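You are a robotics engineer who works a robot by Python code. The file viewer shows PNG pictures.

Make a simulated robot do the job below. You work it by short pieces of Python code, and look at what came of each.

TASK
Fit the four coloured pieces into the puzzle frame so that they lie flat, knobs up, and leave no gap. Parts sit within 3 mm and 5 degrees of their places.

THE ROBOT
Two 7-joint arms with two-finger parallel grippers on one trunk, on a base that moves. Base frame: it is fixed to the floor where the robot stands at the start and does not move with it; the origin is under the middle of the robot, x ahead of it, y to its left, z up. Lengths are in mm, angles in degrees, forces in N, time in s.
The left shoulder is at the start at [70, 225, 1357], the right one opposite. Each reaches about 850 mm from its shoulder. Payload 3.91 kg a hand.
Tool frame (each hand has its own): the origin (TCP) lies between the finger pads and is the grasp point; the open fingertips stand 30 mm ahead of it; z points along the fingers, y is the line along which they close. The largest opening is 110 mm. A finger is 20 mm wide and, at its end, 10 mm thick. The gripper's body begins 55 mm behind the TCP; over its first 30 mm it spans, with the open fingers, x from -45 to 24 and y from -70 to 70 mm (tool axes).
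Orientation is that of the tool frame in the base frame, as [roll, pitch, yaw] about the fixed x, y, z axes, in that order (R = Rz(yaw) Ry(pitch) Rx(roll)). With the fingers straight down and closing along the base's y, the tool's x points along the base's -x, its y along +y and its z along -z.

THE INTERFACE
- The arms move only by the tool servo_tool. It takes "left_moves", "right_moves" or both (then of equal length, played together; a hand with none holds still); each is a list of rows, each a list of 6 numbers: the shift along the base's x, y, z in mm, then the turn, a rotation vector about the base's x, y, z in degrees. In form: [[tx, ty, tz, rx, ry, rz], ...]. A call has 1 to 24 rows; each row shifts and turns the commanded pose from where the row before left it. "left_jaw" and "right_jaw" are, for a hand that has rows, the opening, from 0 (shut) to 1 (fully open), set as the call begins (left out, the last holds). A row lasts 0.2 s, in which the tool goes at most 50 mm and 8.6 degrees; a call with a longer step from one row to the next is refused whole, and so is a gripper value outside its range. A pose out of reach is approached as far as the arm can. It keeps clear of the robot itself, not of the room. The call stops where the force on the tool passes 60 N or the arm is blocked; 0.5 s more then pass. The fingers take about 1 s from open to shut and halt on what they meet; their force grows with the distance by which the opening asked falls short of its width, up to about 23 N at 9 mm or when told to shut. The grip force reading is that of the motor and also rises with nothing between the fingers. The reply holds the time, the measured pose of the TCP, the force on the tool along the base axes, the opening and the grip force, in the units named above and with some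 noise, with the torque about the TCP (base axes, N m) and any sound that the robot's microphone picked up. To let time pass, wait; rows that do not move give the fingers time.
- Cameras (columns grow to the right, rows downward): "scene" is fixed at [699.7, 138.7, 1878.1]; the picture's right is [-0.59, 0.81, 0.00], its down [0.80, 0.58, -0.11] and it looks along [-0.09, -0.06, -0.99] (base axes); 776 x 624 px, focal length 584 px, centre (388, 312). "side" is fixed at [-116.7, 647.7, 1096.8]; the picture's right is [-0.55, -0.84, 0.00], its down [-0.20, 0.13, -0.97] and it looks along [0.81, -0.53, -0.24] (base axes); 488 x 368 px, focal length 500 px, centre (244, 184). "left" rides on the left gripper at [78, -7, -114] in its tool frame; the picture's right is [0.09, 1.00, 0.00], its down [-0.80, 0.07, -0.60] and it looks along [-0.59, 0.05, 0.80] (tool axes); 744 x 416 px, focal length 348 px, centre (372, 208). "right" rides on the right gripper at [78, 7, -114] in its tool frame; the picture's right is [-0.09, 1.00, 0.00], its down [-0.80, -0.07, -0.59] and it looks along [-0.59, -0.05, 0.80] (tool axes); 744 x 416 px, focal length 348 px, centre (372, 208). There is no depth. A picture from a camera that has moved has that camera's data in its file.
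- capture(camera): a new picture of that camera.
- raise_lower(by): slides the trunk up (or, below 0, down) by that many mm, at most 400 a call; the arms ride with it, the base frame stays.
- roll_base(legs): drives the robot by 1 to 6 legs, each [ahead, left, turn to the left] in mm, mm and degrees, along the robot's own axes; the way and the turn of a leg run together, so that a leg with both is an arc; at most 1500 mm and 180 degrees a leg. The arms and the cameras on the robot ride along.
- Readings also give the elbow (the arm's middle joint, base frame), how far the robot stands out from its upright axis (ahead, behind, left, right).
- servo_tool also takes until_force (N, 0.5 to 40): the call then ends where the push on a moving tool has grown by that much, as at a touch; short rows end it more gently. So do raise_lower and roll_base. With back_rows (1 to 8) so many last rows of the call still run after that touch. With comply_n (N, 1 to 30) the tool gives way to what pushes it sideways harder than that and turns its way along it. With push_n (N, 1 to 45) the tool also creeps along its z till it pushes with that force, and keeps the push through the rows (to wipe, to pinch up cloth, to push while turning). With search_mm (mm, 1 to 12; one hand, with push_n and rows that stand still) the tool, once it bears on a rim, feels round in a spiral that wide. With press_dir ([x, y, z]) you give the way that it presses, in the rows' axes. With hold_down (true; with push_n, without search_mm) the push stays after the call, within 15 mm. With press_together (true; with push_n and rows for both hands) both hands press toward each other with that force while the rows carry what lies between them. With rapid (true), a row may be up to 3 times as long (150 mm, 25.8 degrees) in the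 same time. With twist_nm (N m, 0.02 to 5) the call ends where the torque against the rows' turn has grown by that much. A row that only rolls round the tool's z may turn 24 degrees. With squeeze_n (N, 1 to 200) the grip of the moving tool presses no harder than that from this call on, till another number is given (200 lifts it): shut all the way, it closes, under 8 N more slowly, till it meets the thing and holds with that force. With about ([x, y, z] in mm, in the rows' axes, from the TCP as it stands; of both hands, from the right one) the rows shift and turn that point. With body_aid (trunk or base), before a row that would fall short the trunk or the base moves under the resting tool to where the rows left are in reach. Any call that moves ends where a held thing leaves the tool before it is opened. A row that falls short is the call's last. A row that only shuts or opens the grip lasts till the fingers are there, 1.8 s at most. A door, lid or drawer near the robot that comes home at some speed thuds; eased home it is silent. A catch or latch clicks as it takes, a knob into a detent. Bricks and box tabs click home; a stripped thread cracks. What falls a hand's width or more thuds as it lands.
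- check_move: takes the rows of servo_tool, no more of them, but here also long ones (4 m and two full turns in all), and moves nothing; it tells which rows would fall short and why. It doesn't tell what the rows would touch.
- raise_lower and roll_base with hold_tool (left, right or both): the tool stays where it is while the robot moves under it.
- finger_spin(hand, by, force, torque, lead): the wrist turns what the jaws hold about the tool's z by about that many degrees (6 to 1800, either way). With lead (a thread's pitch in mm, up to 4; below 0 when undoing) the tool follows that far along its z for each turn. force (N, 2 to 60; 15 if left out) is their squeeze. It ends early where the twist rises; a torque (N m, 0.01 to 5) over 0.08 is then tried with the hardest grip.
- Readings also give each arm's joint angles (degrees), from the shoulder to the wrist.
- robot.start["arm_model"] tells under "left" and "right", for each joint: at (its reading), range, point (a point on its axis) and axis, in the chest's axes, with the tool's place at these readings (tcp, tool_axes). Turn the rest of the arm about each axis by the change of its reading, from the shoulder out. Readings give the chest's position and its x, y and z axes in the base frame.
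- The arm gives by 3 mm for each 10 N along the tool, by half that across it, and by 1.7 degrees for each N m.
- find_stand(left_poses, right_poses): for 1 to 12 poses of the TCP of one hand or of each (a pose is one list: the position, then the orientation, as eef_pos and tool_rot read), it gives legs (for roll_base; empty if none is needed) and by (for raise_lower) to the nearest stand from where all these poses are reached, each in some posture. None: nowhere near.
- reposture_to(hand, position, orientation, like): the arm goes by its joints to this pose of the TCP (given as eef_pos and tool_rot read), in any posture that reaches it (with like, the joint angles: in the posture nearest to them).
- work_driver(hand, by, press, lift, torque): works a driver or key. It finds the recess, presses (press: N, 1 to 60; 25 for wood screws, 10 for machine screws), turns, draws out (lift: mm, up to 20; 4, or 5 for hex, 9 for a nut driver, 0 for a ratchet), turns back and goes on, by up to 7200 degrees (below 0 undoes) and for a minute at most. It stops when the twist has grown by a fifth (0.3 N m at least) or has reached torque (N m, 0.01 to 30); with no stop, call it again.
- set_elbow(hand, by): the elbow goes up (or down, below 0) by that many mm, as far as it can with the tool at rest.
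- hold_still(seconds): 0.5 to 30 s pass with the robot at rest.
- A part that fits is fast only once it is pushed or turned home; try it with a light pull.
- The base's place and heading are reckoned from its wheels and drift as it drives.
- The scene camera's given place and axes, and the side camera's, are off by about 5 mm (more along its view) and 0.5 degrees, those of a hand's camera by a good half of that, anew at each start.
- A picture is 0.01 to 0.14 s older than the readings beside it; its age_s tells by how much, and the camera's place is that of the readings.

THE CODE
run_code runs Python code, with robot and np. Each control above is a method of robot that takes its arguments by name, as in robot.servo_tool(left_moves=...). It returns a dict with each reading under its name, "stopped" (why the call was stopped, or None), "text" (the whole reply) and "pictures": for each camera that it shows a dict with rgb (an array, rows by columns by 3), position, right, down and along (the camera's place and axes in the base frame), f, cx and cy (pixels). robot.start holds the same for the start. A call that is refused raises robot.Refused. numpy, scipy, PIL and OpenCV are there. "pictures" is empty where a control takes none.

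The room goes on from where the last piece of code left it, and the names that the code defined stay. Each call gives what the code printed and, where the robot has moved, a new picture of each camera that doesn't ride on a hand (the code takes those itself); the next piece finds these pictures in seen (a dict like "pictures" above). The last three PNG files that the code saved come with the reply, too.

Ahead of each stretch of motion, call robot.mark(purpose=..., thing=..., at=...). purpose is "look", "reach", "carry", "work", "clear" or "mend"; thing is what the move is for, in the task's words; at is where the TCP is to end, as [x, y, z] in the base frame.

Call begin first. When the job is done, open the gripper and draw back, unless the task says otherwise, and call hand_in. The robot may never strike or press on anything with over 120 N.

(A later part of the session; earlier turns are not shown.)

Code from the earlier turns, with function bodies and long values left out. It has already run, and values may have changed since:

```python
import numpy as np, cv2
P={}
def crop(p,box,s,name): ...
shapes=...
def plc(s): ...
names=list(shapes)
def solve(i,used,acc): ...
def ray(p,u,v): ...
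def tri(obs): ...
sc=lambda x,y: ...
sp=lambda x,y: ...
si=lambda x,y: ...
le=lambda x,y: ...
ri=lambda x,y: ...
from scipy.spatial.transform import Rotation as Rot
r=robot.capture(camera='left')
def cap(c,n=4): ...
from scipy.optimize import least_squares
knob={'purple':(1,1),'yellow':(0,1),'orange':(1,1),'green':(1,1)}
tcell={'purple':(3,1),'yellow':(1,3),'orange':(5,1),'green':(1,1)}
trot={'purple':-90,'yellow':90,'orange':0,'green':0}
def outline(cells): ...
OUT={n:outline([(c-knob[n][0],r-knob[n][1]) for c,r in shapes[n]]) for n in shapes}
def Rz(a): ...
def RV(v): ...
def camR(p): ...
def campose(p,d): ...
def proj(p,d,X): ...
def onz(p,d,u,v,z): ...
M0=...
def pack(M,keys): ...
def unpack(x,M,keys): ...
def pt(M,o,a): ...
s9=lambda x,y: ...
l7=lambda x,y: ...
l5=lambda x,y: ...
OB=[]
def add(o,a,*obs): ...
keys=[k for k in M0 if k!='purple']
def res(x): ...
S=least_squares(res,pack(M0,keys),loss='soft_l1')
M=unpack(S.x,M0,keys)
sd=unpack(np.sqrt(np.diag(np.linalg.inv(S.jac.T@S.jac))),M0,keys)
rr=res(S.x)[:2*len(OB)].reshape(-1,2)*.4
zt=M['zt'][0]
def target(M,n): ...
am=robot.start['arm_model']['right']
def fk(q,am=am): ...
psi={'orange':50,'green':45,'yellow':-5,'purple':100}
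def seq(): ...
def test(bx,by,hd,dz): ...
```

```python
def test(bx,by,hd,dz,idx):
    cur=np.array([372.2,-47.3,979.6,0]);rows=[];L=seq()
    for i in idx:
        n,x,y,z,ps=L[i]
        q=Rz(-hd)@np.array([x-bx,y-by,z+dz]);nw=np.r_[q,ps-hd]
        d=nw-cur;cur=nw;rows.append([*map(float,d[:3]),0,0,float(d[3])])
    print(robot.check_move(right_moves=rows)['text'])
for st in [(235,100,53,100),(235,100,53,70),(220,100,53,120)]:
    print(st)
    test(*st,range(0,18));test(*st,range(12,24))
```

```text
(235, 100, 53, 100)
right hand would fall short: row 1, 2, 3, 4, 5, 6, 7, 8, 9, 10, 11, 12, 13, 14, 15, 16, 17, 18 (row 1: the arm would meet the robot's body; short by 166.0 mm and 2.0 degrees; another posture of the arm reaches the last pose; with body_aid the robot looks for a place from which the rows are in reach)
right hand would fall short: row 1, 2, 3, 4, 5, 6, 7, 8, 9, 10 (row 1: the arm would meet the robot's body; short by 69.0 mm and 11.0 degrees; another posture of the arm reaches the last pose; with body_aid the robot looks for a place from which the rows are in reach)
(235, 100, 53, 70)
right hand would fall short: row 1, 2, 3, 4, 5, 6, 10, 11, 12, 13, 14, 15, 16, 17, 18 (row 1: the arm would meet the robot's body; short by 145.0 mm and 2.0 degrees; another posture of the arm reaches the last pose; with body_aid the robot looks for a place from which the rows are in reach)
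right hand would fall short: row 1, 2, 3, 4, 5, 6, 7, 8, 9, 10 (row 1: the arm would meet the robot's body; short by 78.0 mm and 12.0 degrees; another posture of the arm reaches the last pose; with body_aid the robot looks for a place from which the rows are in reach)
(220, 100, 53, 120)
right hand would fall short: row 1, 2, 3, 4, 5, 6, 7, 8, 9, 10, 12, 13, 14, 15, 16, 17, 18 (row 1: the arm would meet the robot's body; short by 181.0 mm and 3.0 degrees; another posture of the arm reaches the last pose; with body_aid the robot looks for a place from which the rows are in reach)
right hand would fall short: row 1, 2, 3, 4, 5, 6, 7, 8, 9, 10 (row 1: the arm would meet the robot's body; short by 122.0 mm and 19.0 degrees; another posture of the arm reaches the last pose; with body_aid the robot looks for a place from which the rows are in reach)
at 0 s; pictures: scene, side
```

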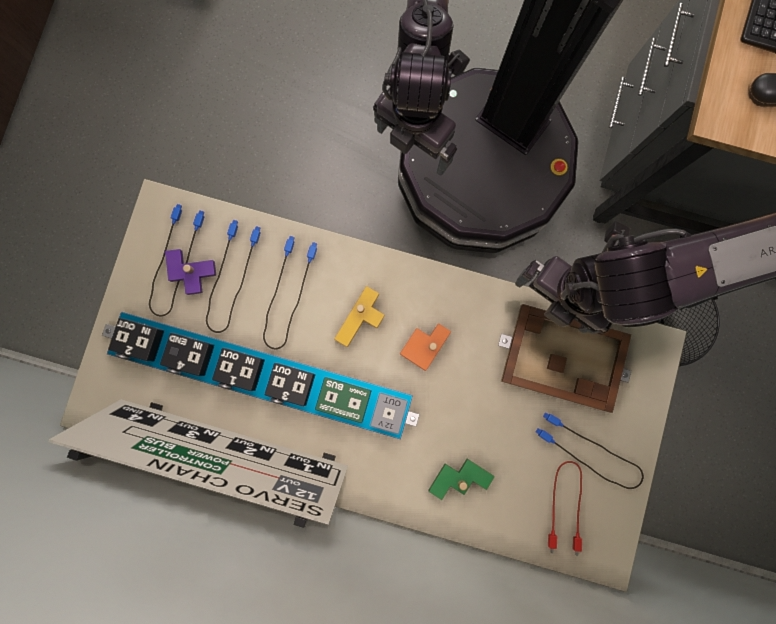

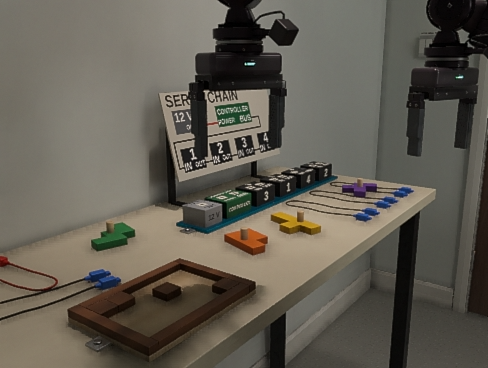

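```python
R0=np.diag([-1.,1,-1]);rng=np.array(am['range'])
CH=np.array(robot.start['chest position']);CA=np.array(robot.start['chest axes']).T
def swivel(pts):
    s,e,w=pts[1],pts[3],pts[5];n=(w-s)/np.linalg.norm(w-s)
    d=np.array([0,0,-1.]);d-=n*(d@n);d/=np.linalg.norm(d);o=np.cross(d,n)
    return np.degrees(np.arctan2((e-s)@o,(e-s)@d))
def ik(pos,ps,sw,q0,CH=CH,CA=CA):
    p=CA.T@(np.array(pos)-CH);R=CA.T@Rz(ps)@R0
    def f(q):
        t,Rr,pts=fk(q);return np.r_[t-p,5*Rot.from_matrix(Rr@R.T).as_rotvec(degrees=True),swivel(pts)-sw]
    s=least_squares(f,q0);return s.x,s.cost,fk(s.x)[2][3]
q00=np.array(am['at'])
bx,by,hd,dz=235,100,53,100
for sw in [20,40,60,80]:
    q=q00.copy();print('sw',sw)
    for n,x,y,z,ps in seq():
        if z>820: continue
        q,c,e=ik(Rz(-hd)@np.array([x-bx,y-by,z+dz]),ps-hd,sw,np.r_[q[:6],0]);print(n,q.round(0),round(c,2),e.round(0),'margin',np.minimum(q-rng[:,0],rng[:,1]-q).min().round())
test(235,100,53,70,list(range(6,12))+list(range(0,6))+list(range(12,18)))
test(235,100,53,70,list(range(6,12))+list(range(18,24)))
```

```text
sw 20
orange [-25.  16. -17. 122.  66. -98. -41.] 0.0 [ -37. -305. -271.] margin 17.0
orangeT [  31.  -10.  -70.   64.  102. -116.  -50.] 0.0 [ 222. -157. -247.] margin -18.0
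green [  49.   11.  -57.   26.  123. -147.  -90.] 0.0 [ 298. -267. -187.] margin -39.0
greenT [   9.   14.  -60.  103.   69. -106.  -17.] 0.0 [ 125. -282. -290.] margin 9.0
yellow [-35. -10.  19. 127.  72. -93. -35.] 0.0 [ -88. -183. -254.] margin 12.0
yellowT [  12.   12.  -52.   97.   74. -108.  -69.] 0.0 [ 143. -272. -287.] margin 7.0
purple [ -17.   25.   69.   67.  101. -115. -219.] 0.0 [  -3. -370. -255.] margin -47.0
purpleT [  25.   -7.  -36.   73.  231.  -78. -131.] 0.0 [ 208. -180. -260.] margin -147.0
sw 40
orange [ -13.   32.  -34.  117.   98. -108.  -52.] 0.0 [  25. -376. -258.] margin -14.0
orangeT [  41.   -8.  -87.   59.  112. -135.  -49.] 0.0 [ 261. -166. -220.] margin -28.0
green [  53.   14.  -83.   22.  125. -170.  -79.] 0.0 [ 304. -280. -175.] margin -55.0
greenT [  27.   17.  -80.   97.   98. -120.  -29.] 0.0 [ 201. -295. -259.] margin -14.0
yellow [ -37.   10.    7.  123.  102. -102.  -44.] 0.0 [ -93. -280. -249.] margin -18.0
yellowT [  28.   14.  -41.   87. -110.  -60.  100.] 0.0 [ 217. -284. -253.] margin -26.0
purple [-206.  154.  -88.   68.  -99.  -64.  322.] 0.0 [ -50. -375. -235.] margin -150.0
purpleT [-148.  176. -231.   80. -108.  -62.  220.] 0.0 [ 238. -232. -246.] margin -84.0
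sw 60
orange [   2.   44.  -55.  115.  115. -118.  -52.] 0.0 [  87. -423. -227.] margin -31.0
orangeT [  51.   -8. -104.   55.  120. -153.  -44.] 0.0 [ 291. -164. -189.] margin -38.0
green [  57.   16. -104.   21.  129. -187.  -70.] 6.39 [ 310. -288. -164.] margin -72.0
greenT [  42.   17.  -99.   94.  113. -133.  -29.] 0.0 [ 260. -295. -219.] margin -29.0
yellow [ -38.   27.   -3.  121.  118. -112.  -42.] 0.0 [ -82. -360. -225.] margin -34.0
yellowT [  42.   19.  -91.   86.  114. -137.  -79.] 0.0 [ 262. -304. -214.] margin -30.0
purple [ -39.   27. -280.   72.  269.  -47.  -34.] 0.0 [ -94. -382. -202.] margin -185.0
purpleT [  45.   -4. -280.  301.  238.  146.  211.] 0.0 [ 283. -228. -208.] margin -157.0
sw 80
orange [  23.   50.  -82.  112.  128. -128.  -47.] 0.0 [ 150. -445. -188.] margin -44.0
orangeT [  59.  -11. -121.   50.  127. -171.  -37.] 0.0 [ 309. -150. -158.] margin -56.0
green [  60.   16. -118.   23.  133. -197.  -61.] 40.65 [ 315. -295. -153.] margin -82.0
greenT [  56.   13. -116.   90.  125. -146.  -24.] 0.0 [ 306. -278. -174.] margin -41.0
yellow [ -36.   43.  -15.  119.  130. -120.  -37.] 0.0 [ -49. -426. -194.] margin -46.0
yellowT [  56.   17. -110.   83.  125. -151.  -74.] 0.0 [ 304. -295. -171.] margin -41.0
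purple [ 136.  137. -150.   54.  128. -168. -207.] 0.0 [ -69. -440. -164.] margin -53.0
purpleT [ 238.  178. -297.   74.  125. -156.   47.] 0.0 [ 315. -220. -167.] margin -150.0
right hand would fall short: row 1, 2, 3, 4, 7, 8, 9, 10, 11, 12, 13, 14, 15, 16, 17, 18 (row 1: the arm would meet the robot's body; short by 224.0 mm and 6.0 degrees; another posture of the arm reaches the last pose; with body_aid the robot looks for a place from which the rows are in reach)
right hand would fall short: row 1, 2, 3, 4, 7, 8, 9, 10 (row 1: the arm would meet the robot's body; short by 224.0 mm and 6.0 degrees; another posture of the arm reaches the last pose; with body_aid the robot looks for a place from which the rows are in reach)
at 0 s; pictures: scene, side
```

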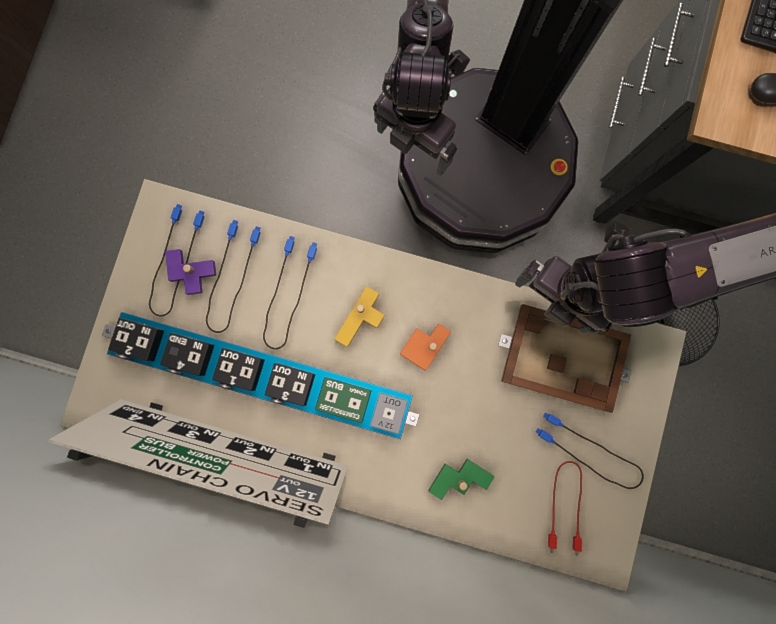

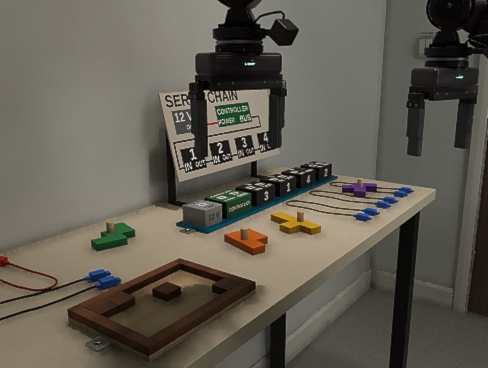

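```python
for st in [(235,100,53,0),(235,100,53,30),(240,110,50,0)]:
    print(st)
    test(*st,range(0,18));test(*st,[0,3,6,9]+list(range(12,24)))
def iks(pos,ps,am=am,N=40,CH=CH,CA=CA):
    p=CA.T@(np.array(pos)-CH);R=CA.T@Rz(ps)@R0;out=[]
    rs=np.random.RandomState(0)
    def f(q):
        t,Rr,pts=fk(q,am);return np.r_[t-p,5*Rot.from_matrix(Rr@R.T).as_rotvec(degrees=True)]
    for i in range(N):
        s=least_squares(f,rs.uniform(rng[:,0]*.7+1,rng[:,1]*.7),bounds=(rng[:,0],rng[:,1]),max_nfev=40)
        if s.cost<.01: out.append(np.r_[swivel(fk(s.x,am)[2]),s.x,np.minimum(s.x-rng[:,0],rng[:,1]-s.x).min()])
    return np.array(sorted(out,key=lambda a:a[0]))
bx,by,hd,dz=235,100,53,0
for n,x,y,z,ps in seq():
    if z>820: continue
    o=iks(Rz(-hd)@np.array([x-bx,y-by,z+dz]),ps-hd,N=14);print(n);print(o.round())
```

```text
(235, 100, 53, 0)
right hand would fall short: row 13 (row 13: the arm would meet the robot's body; short by 110.0 mm and 21.0 degrees; another posture of the arm reaches the last pose; with body_aid the robot looks for a place from which the rows are in reach)
right hand would fall short: row 5, 14, 15 (row 5: the arm would meet the robot's body; short by 110.0 mm and 21.0 degrees; another posture of the arm reaches the last pose; with body_aid the robot looks for a place from which the rows are in reach)
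(235, 100, 53, 30)
right hand would fall short: row 4, 13, 14, 15, 16, 18 (row 4: the arm would meet the robot's body; short by 3.0 mm and 0.0 degrees; another posture of the arm reaches the last pose; with body_aid the robot looks for a place from which the rows are in reach)
right hand would fall short: row 5, 6, 7, 8, 9, 10, 14, 15, 16 (row 5: the arm would meet the robot's body; short by 114.0 mm and 22.0 degrees; another posture of the arm reaches the last pose; with body_aid the robot looks for a place from which the rows are in reach)
(240, 110, 50, 0)
right hand would fall short: row 4, 5, 13 (row 4: the arm would meet the robot's body; short by 3.0 mm and 0.0 degrees; another posture of the arm reaches the last pose; with body_aid the robot looks for a place from which the rows are in reach)
right hand would fall short: row 5, 14, 15 (row 5: the arm would meet the robot's body; short by 100.0 mm and 19.0 degrees; another posture of the arm reaches the last pose; with body_aid the robot looks for a place from which the rows are in reach)
orange
[[   0.  -30.   -3.    6.  108.   -1.  -78.   -2.   20.]
 [   4.  -29.    0.    7.  107.  -18.  -78.   15.   23.]
 [  17.  -26.   11.    6.  104.  -50.  -74.   51.   34.]
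 [  28.  -23.   20.    0.  103.  -60.  -69.   69.   24.]
 [  55.  -13.   39.  -19.  102.  -63.  -56.   94.   21.]
 [  83.   10.   56.  -55.  104.  -56.  -42.  113.   28.]
 [  92.   24.   59.  -72.  104.  -52.  -38.  119.   32.]
 [ 108.   50.   58. -105.  105.  -44.  -31.  130.   39.]
 [ 124.   71.   51. -132.  106.  -36.  -25.  140.   15.]]
orangeT
[[-25.   8. -23. -32.  60.  55. -72. -32.   0.]
 [ -7.   8. -12. -40.  68.  23. -81.   4.  11.]
 [  9.  14.  -6. -39.  67. -29. -80.  54.  17.]
 [ 12.  16.  -5. -40.  65. -37. -79.  62.  18.]
 [ 20.  21.  -4. -43.  62. -49. -75.  75.  19.]
 [ 22.  22.  -4. -44.  61. -52. -74.  79.  19.]
 [ 28.  25.  -3. -47.  59. -57. -71.  87.  20.]
 [ 30.  26.  -3. -49.  59. -59. -70.  89.  20.]
 [ 88.  55.  -3. -97.  56. -65. -26. 130.  19.]]
green
[[ -5.  22.  -0.   6.  57.  13. -78. -10.  23.]
 [  1.  21.   3.   5.  57.  -3. -78.   5.  26.]
 [  1.  21.   3.   5.  57.  -3. -78.   5.  26.]
 [  3.  21.   3.   5.  57.  -7. -78.   9.  26.]
 [  6.  21.   5.   4.  57. -15. -78.  17.  28.]
 [ 14.  23.   9.   1.  54. -31. -75.  34.  32.]
 [ 61.  38.  22. -34.  41. -62. -48.  80.  22.]
 [ 66.  40.  23. -38.  41. -63. -45.  83.  21.]
 [ 85.  48.  25. -59.  40. -64. -29.  95.  20.]
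 [ 92.  50.  26. -67.  40. -63. -24.  99.  21.]]
greenT
[[-19.  -8. -10. -33.  85.  65. -76. -41.  13.]
 [-15.  -8.  -7. -35.  86.  60. -78. -34.  16.]
 [-10.  -8.  -3. -37.  89.  49. -81. -21.  20.]
 [ -3.  -8.   3. -36.  92.  19. -83.   8.  26.]
 [ -0.  -8.   5. -34.  93.   3. -84.  23.  28.]
 [  5.  -5.   7. -31.  92. -29. -83.  52.  30.]
 [ 10.  -0.   8. -31.  89. -50. -81.  72.  31.]
 [ 26.  11.  13. -41.  84. -70. -72. 100.  14.]
 [ 55.  30.  20. -68.  84. -72. -53. 124.  12.]
 [ 77.  46.  21. -91.  85. -66. -38. 137.  18.]
 [ 77.  46.  21. -91.  85. -66. -38. 137.  18.]]
yellow
[[-109.   70.  -10.  143.  111.   40.  -36. -125.    4.]
 [-100.   65.  -17.  137.  110.   44.  -39. -119.    6.]
 [   8.  -31.  -23.   43.  112.  -22.  -74.   32.    0.]
 [  23.  -36.  -10.   39.  110.  -46.  -69.   65.   13.]
 [  32.  -39.   -4.   35.  109.  -52.  -66.   77.   19.]
 [  38.  -40.    2.   32.  109.  -54.  -64.   85.   25.]
 [  40.  -41.    3.   31.  109.  -55.  -63.   86.   25.]
 [ 115.  -44.   67.  -13.  111.  -36.  -34.  144.   22.]
 [ 126.  -32.   76.  -31.  111.  -31.  -31.  151.   21.]
 [ 138.   15.   81.  -84.  112.  -25.  -28.  159.   13.]]
yellowT
[[ -31.   -1.  -20.  -16.   78.   71.  -69. -100.    3.]
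 [  -3.   -4.   -1.  -27.   87.   21.  -83.  -41.   22.]
 [  -1.   -4.    1.  -25.   88.    4.  -84.  -25.   24.]
 [   3.   -2.    3.  -23.   87.  -17.  -84.   -7.   26.]
 [  15.    6.    7.  -25.   82.  -57.  -79.   33.   27.]
 [  17.    7.    8.  -26.   81.  -60.  -78.   37.   24.]
 [  21.   10.   10.  -29.   80.  -64.  -76.   44.   20.]
 [  62.   34.   22.  -67.   78.  -71.  -47.   79.   13.]
 [  88.   53.   23.  -95.   80.  -63.  -30.   94.   21.]]
purple
[[-170.  -32.   87.  -67.   71.   10.   17.   45.   34.]
 [-170.  -19.   88.  -82.   70.   11.   17.   46.   47.]
 [-169.  -15.   88.  -85.   70.   11.   17.   46.   51.]
 [  34.  -20.   19.   89.   60.  -61.  -66.  -77.   23.]
 [  59.  -32.   25.   73.   57.  -67.  -49.  -57.   17.]
 [ 105.  -53.   40.   43.   61.  -58.  -14.  -28.   13.]
 [ 112.  -56.   43.   38.   62.  -56.   -9.  -24.   10.]]
purpleT
[[-17.   0. -13. -37.  75.  56. -78.  46.  10.]
 [-16.   0. -12. -37.  76.  54. -78.  49.  11.]
 [ -4.   0.  -3. -39.  81.  21. -83.  83.  20.]
 [  2.   2.   0. -36.  82. -13. -84. 114.  23.]
 [  7.   6.   1. -36.  80. -34. -82. 134.  24.]
 [ 25.  17.   5. -44.  73. -65. -73. 170.   2.]
 [ 26.  18.   5. -44.  73. -65. -73. 171.   1.]]
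at 0 s; pictures: scene, side
```

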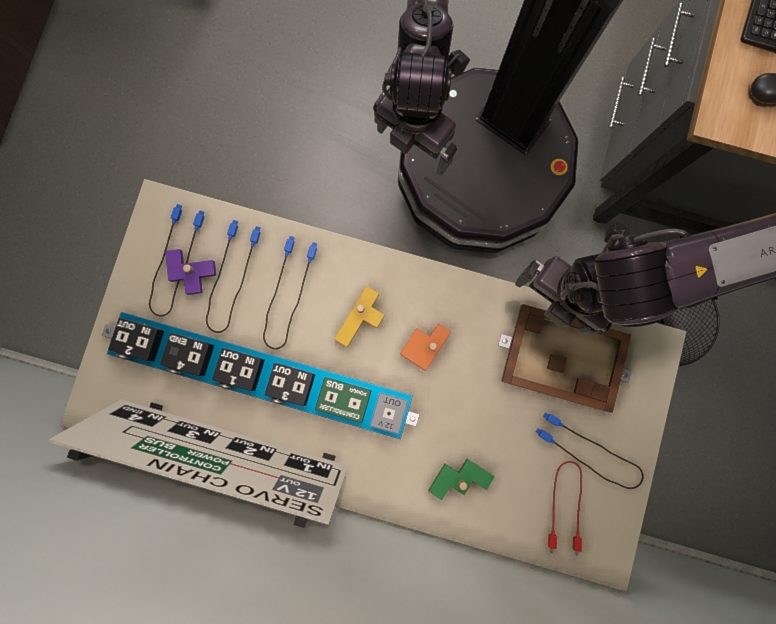

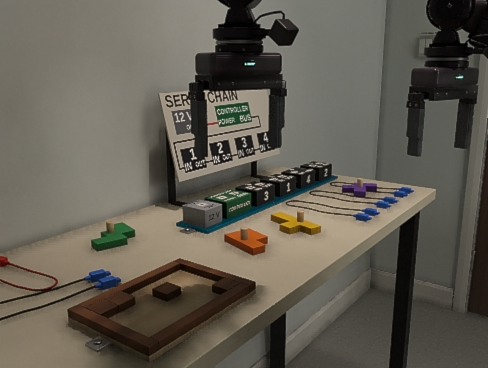

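```python
P0=dict(P);Mstart={k:np.array(v) for k,v in M.items()}
robot.mark(purpose='reach',thing='orange piece',at=[605,178,803])
r=robot.roll_base(legs=[[264,-16,53]]);print(r['text'])
V=[]
def shot(r,n=3,held=None):
    p=cap('right',n);p['tcp']=np.array(r['right_eef_pos']);p['rot']=np.array(r['right_tool_rot']);p['width']=r['right_width'];p['held']=held;p['q']=r['right_joint angles']
    V.append(p);crop(p,(0,0,744,416),2,'r.png');return p
p=shot(r);print(p['position'])
```

```text
clock: 2.9
left_eef_pos: [274.3, 634.5, 1001.8]
left_tool_rot: [-179.8, 0.0, -126.1]
left_wrist_force: [0.8, 0.3, -0.7]
left_torque: [0.01, 0.01, 0.02]
left_width: 109.9
left_grip_force: 0.1
left_joint angles: [70.6, 57.7, -81.5, 100.2, -83.7, -11.5, 131.0]
left_elbow: [-3.3, 568.1, 1302.5]
right_eef_pos: [491.7, 375.0, 980.1]
right_tool_rot: [-179.9, -0.1, -126.2]
right_wrist_force: [0.1, -0.6, 0.5]
right_torque: [0.0, 0.0, 0.0]
right_width: 110.0
right_grip_force: 0.0
right_joint angles: [-2.3, 1.7, -30.9, 114.5, 0.6, -111.6, 30.3]
right_elbow: [461.1, 29.4, 1056.3]
trunk travel left (down, up): [-852.0, 88.0]
robot x, y, heading: [235.0, 103.9, 53.6]
stands out: [521.0, 265.0, 541.0, 293.0]
chest position: [234.4, 106.8, 1357.2]
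chest axes: [[0.5904, 0.8071, -0.0027], [-0.8071, 0.5904, -0.0014], [0.0005, 0.003, 1.0]]
[ 439.4  316.1 1092.9]
at 3 s; pictures: scene, side, r.png
```

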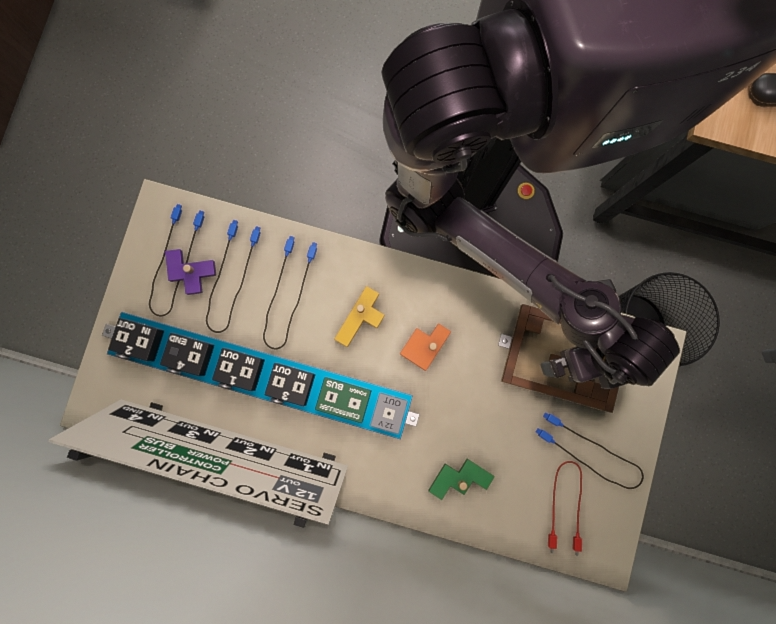

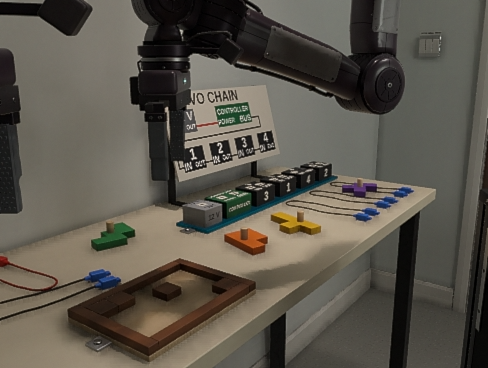

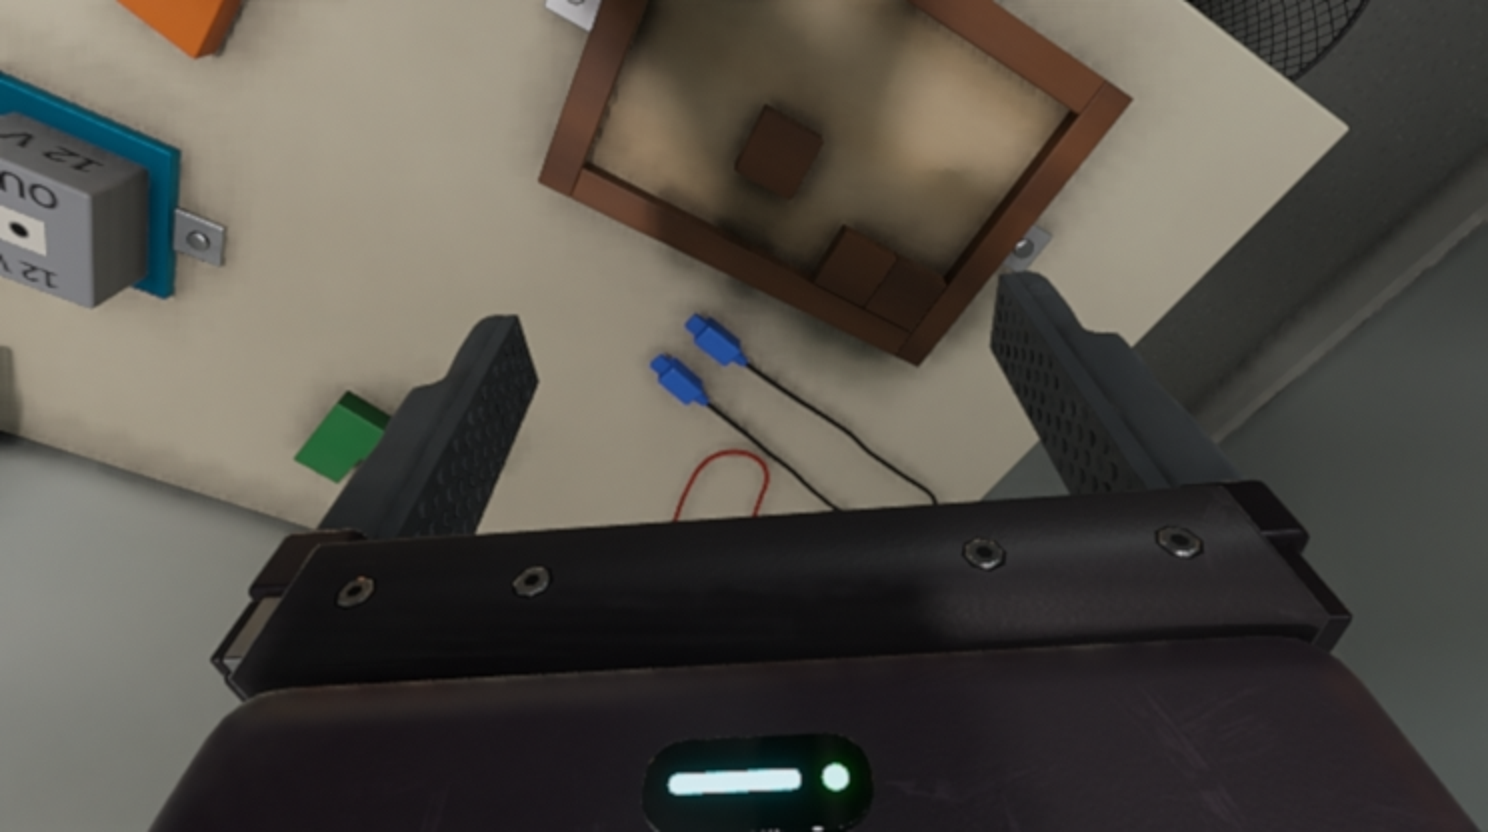

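```python
CH=np.array(r['chest position']);CA=np.array(r['chest axes']).T
qn=np.array(r['right_joint angles'])
for ps in [70,90]:
  for sw in [80,100]:
    q,c,e=ik([605,178,880],ps,sw,np.array([24,59,-72,104,-52,-38,100.]),CH,CA);print(ps,sw,q,c,CA@e+CH)
    for t in np.linspace(0,1,6):
        tt,Rr,pts=fk(qn+(q-qn)*t);print('   ',CA@tt+CH,(CA@Rr)[:,2])
print(proj(p,M['right'],[pt(M,'frame',('out',1,-1)),pt(M,'frame',('out',1,1)),pt(M,'frame',('out',-1,1)),pt(M,'orange',(1.5,.5))])*2)
```

```text
70 80 [  4.87  59.95 -39.79 117.08 -73.98 -41.73 106.97] 3.029223860311036e-26 [ 677.78 -100.19 1198.05]
    [489.87 371.57 981.15] [ 0.  0. -1.]
    [535.44 380.12 960.49] [ 0.22  0.16 -0.96]
    [559.48 375.16 940.09] [ 0.28  0.29 -0.91]
    [571.03 343.31 913.64] [ 0.22  0.34 -0.92]
    [583.36 276.74 887.91] [ 0.11  0.24 -0.97]
    [604.98 178.   880.01] [-0.  0. -1.]
70 100 [ 42.45  67.65 -85.13 118.76 -60.66 -33.04 115.25] 6.34031396244063e-26 [ 727.58  -60.26 1260.89]
    [489.87 371.57 981.15] [ 0.  0. -1.]
    [510.3  417.57 989.99] [ 0.25  0.28 -0.93]
    [511.23 428.6  977.55] [ 0.27  0.47 -0.84]
    [521.7  391.09 938.47] [ 0.18  0.49 -0.86]
    [557.8  303.74 895.58] [ 0.08  0.31 -0.95]
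    [604.98 178.   880.01] [-0.  0. -1.]
90 80 [  4.88  59.94 -39.81 117.08 -73.98 -41.72  86.97] 2.296670326461593e-26 [ 677.79 -100.16 1198.05]
    [489.87 371.57 981.15] [ 0.  0. -1.]
    [535.43 380.13 960.5 ] [ 0.22  0.16 -0.96]
    [559.47 375.17 940.1 ] [ 0.28  0.29 -0.91]
    [571.01 343.33 913.65] [ 0.22  0.34 -0.92]
    [583.35 276.75 887.91] [ 0.11  0.24 -0.97]
    [604.98 178.   880.01] [-0.  0. -1.]
90 100 [ 42.46  67.65 -85.14 118.76 -60.66 -33.03  95.25] 4.550367207667961e-26 [ 727.59  -60.23 1260.89]
    [489.87 371.57 981.15] [ 0.  0. -1.]
    [510.29 417.58 990.  ] [ 0.25  0.28 -0.93]
    [511.21 428.61 977.56] [ 0.27  0.47 -0.84]
    [521.68 391.1  938.48] [ 0.18  0.49 -0.86]
    [557.79 303.74 895.58] [ 0.08  0.31 -0.95]
    [604.98 178.   880.01] [-0.  0. -1.]
[[ 520.01  173.47]
 [ 902.69  360.43]
 [1112.74   90.3 ]
 [ 175.75   49.83]]
at 3 s; pictures: none, as the robot has not moved
```

```python
ob=[('frame',('out',1,-1),(538,181)),('frame',('out',1,1),(918,367)),('frame',('out',-1,1),(1133,98)),('orange',(1.5,.5),(196,58)),('green',(1.5,-1.5),(294,459)),('green',(1.5,-.5),(337,483))]
def shifted(M,x):
    N={k:np.array(v,float) for k,v in M.items()}
    for o in names+['frame']:
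        N[o][:2]=(Rz(x[2])[:2,:2]@(M[o][:2]-[500,350]))+[500,350]+x[:2];N[o][2]+=x[2]
    return N
s=least_squares(lambda x:np.concatenate([proj(p,M['right'],pt(shifted(M,x),o,a))[0]-np.array(uv)/2 for o,a,uv in ob]),[0,0,0.]);print(s.x,s.fun)
M=shifted(M,s.x)
for o in names+['frame']:print(o,M[o])
pos=[float(M['orange'][0]),float(M['orange'][1]),880.]
q,c,e=ik(pos,90,95,np.array([24,59,-72,104,-52,-38,100.]),CH,CA)
robot.mark(purpose='reach',thing='orange piece',at=[pos[0],pos[1],803])
r=robot.reposture_to(hand='right',position=pos,orientation=[180,0,-90],like=[float(a) for a in q]);print(r['text'])
p=shot(r)
```

```text
[-4.02  7.62 -0.03] [ 0.46 -0.44 -0.62 -0.85 -1.8   0.11  1.17 -0.19  0.11 -0.59  0.87 -0.21]
purple [ 757.18 -272.3    41.97]
yellow [624.06  34.62   5.19]
orange [601.37 185.48   2.86]
green [774.08 377.31   3.65]
frame [468.25 401.49  20.41]
clock: 5.7
left_eef_pos: [276.2, 635.9, 1002.4]
left_tool_rot: [-179.8, 0.0, -126.1]
left_wrist_force: [-0.8, 0.2, 0.3]
left_torque: [0.0, -0.02, 0.0]
left_width: 109.9
left_grip_force: 0.2
left_joint angles: [70.5, 57.7, -81.6, 100.0, -83.6, -11.5, 130.9]
left_elbow: [-3.3, 568.1, 1302.5]
right_eef_pos: [600.8, 185.9, 879.6]
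right_tool_rot: [179.9, 0.0, -89.8]
right_wrist_force: [0.1, 0.3, 0.0]
right_torque: [0.0, -0.01, -0.02]
right_width: 110.0
right_grip_force: 0.0
right_joint angles: [33.2, 66.0, -74.2, 118.5, -63.9, -35.4, 94.3]
right_elbow: [721.0, -65.4, 1243.5]
trunk travel left (down, up): [-852.0, 88.0]
robot x, y, heading: [235.1, 103.9, 53.6]
stands out: [523.0, 265.0, 539.0, 563.0]
chest position: [236.9, 105.7, 1357.1]
chest axes: [[0.5905, 0.807, -0.0034], [-0.8071, 0.5905, -0.0001], [0.0019, 0.0028, 1.0]]
at 6 s; pictures: scene, side, r.png
```

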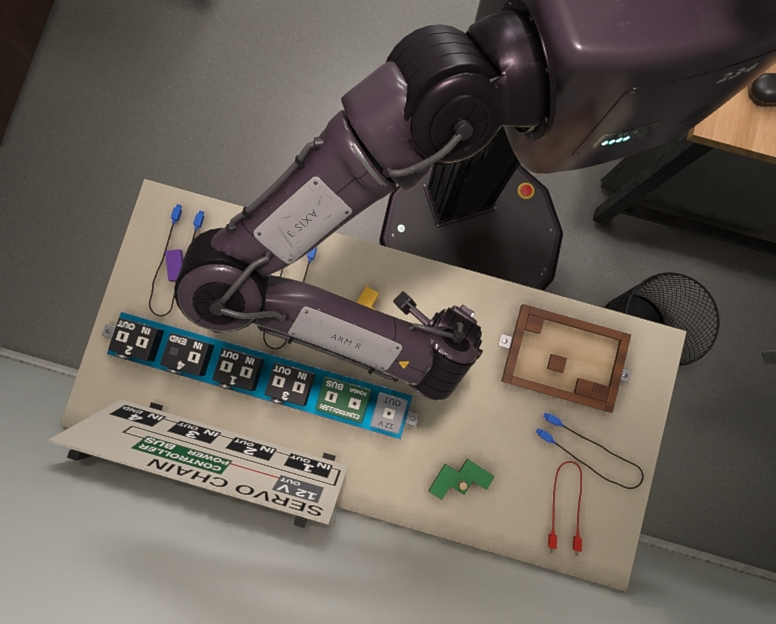

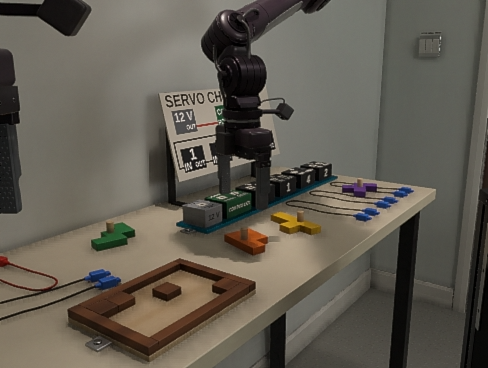

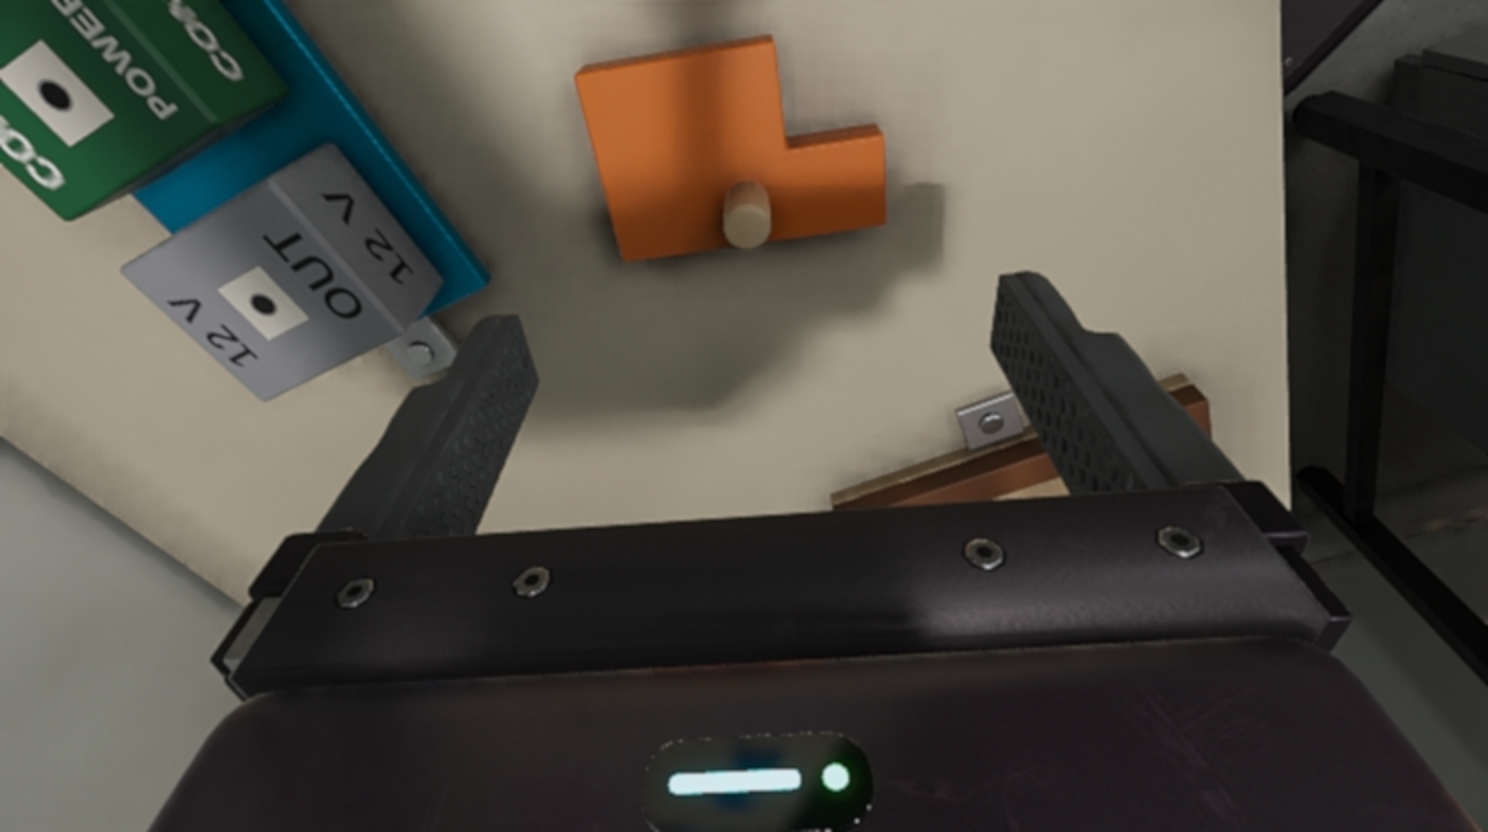

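```python
from matplotlib.path import Path as _P
```

```text
Traceback (most recent call last):
  File "code13", line 2, in <module>
    from matplotlib.path import Path as _P
ModuleNotFoundError: No module named 'matplotlib'
at 6 s; pictures: none, as the robot has not moved
```

```python
def toolR(rot): return Rot.from_euler('xyz',rot,degrees=True).as_matrix()
for p in V:
    R=toolR(p['rot']);print(R.T@(p['position']-p['tcp']),Rot.from_matrix(R.T@camR(p)).as_rotvec(degrees=True))
p=P0['right'];R=toolR(robot.start['right_tool_rot']);print(R.T@(p['position']-robot.start['right_eef_pos']),Rot.from_matrix(R.T@camR(p)).as_rotvec(degrees=True))
p=V[-1]
S1=cap('scene',6);D1=cap('side',6)
g=(255*(p['img']/255)**.6).astype(np.uint8)
crop(g,(150,140,290,280),8,'a.png');crop(g,(480,120,630,260),8,'b.png');crop(p,(270,0,470,140),7,'c.png')
```

```text
[  78.62    7.22 -112.68] [-27.62 -30.25  91.42]
[  77.78    6.07 -113.19] [-27.69 -30.28  91.49]
[  78.8     7.1  -113.58] [-27.57 -30.08  91.47]
at 6 s; pictures: a.png, b.png, c.png
```

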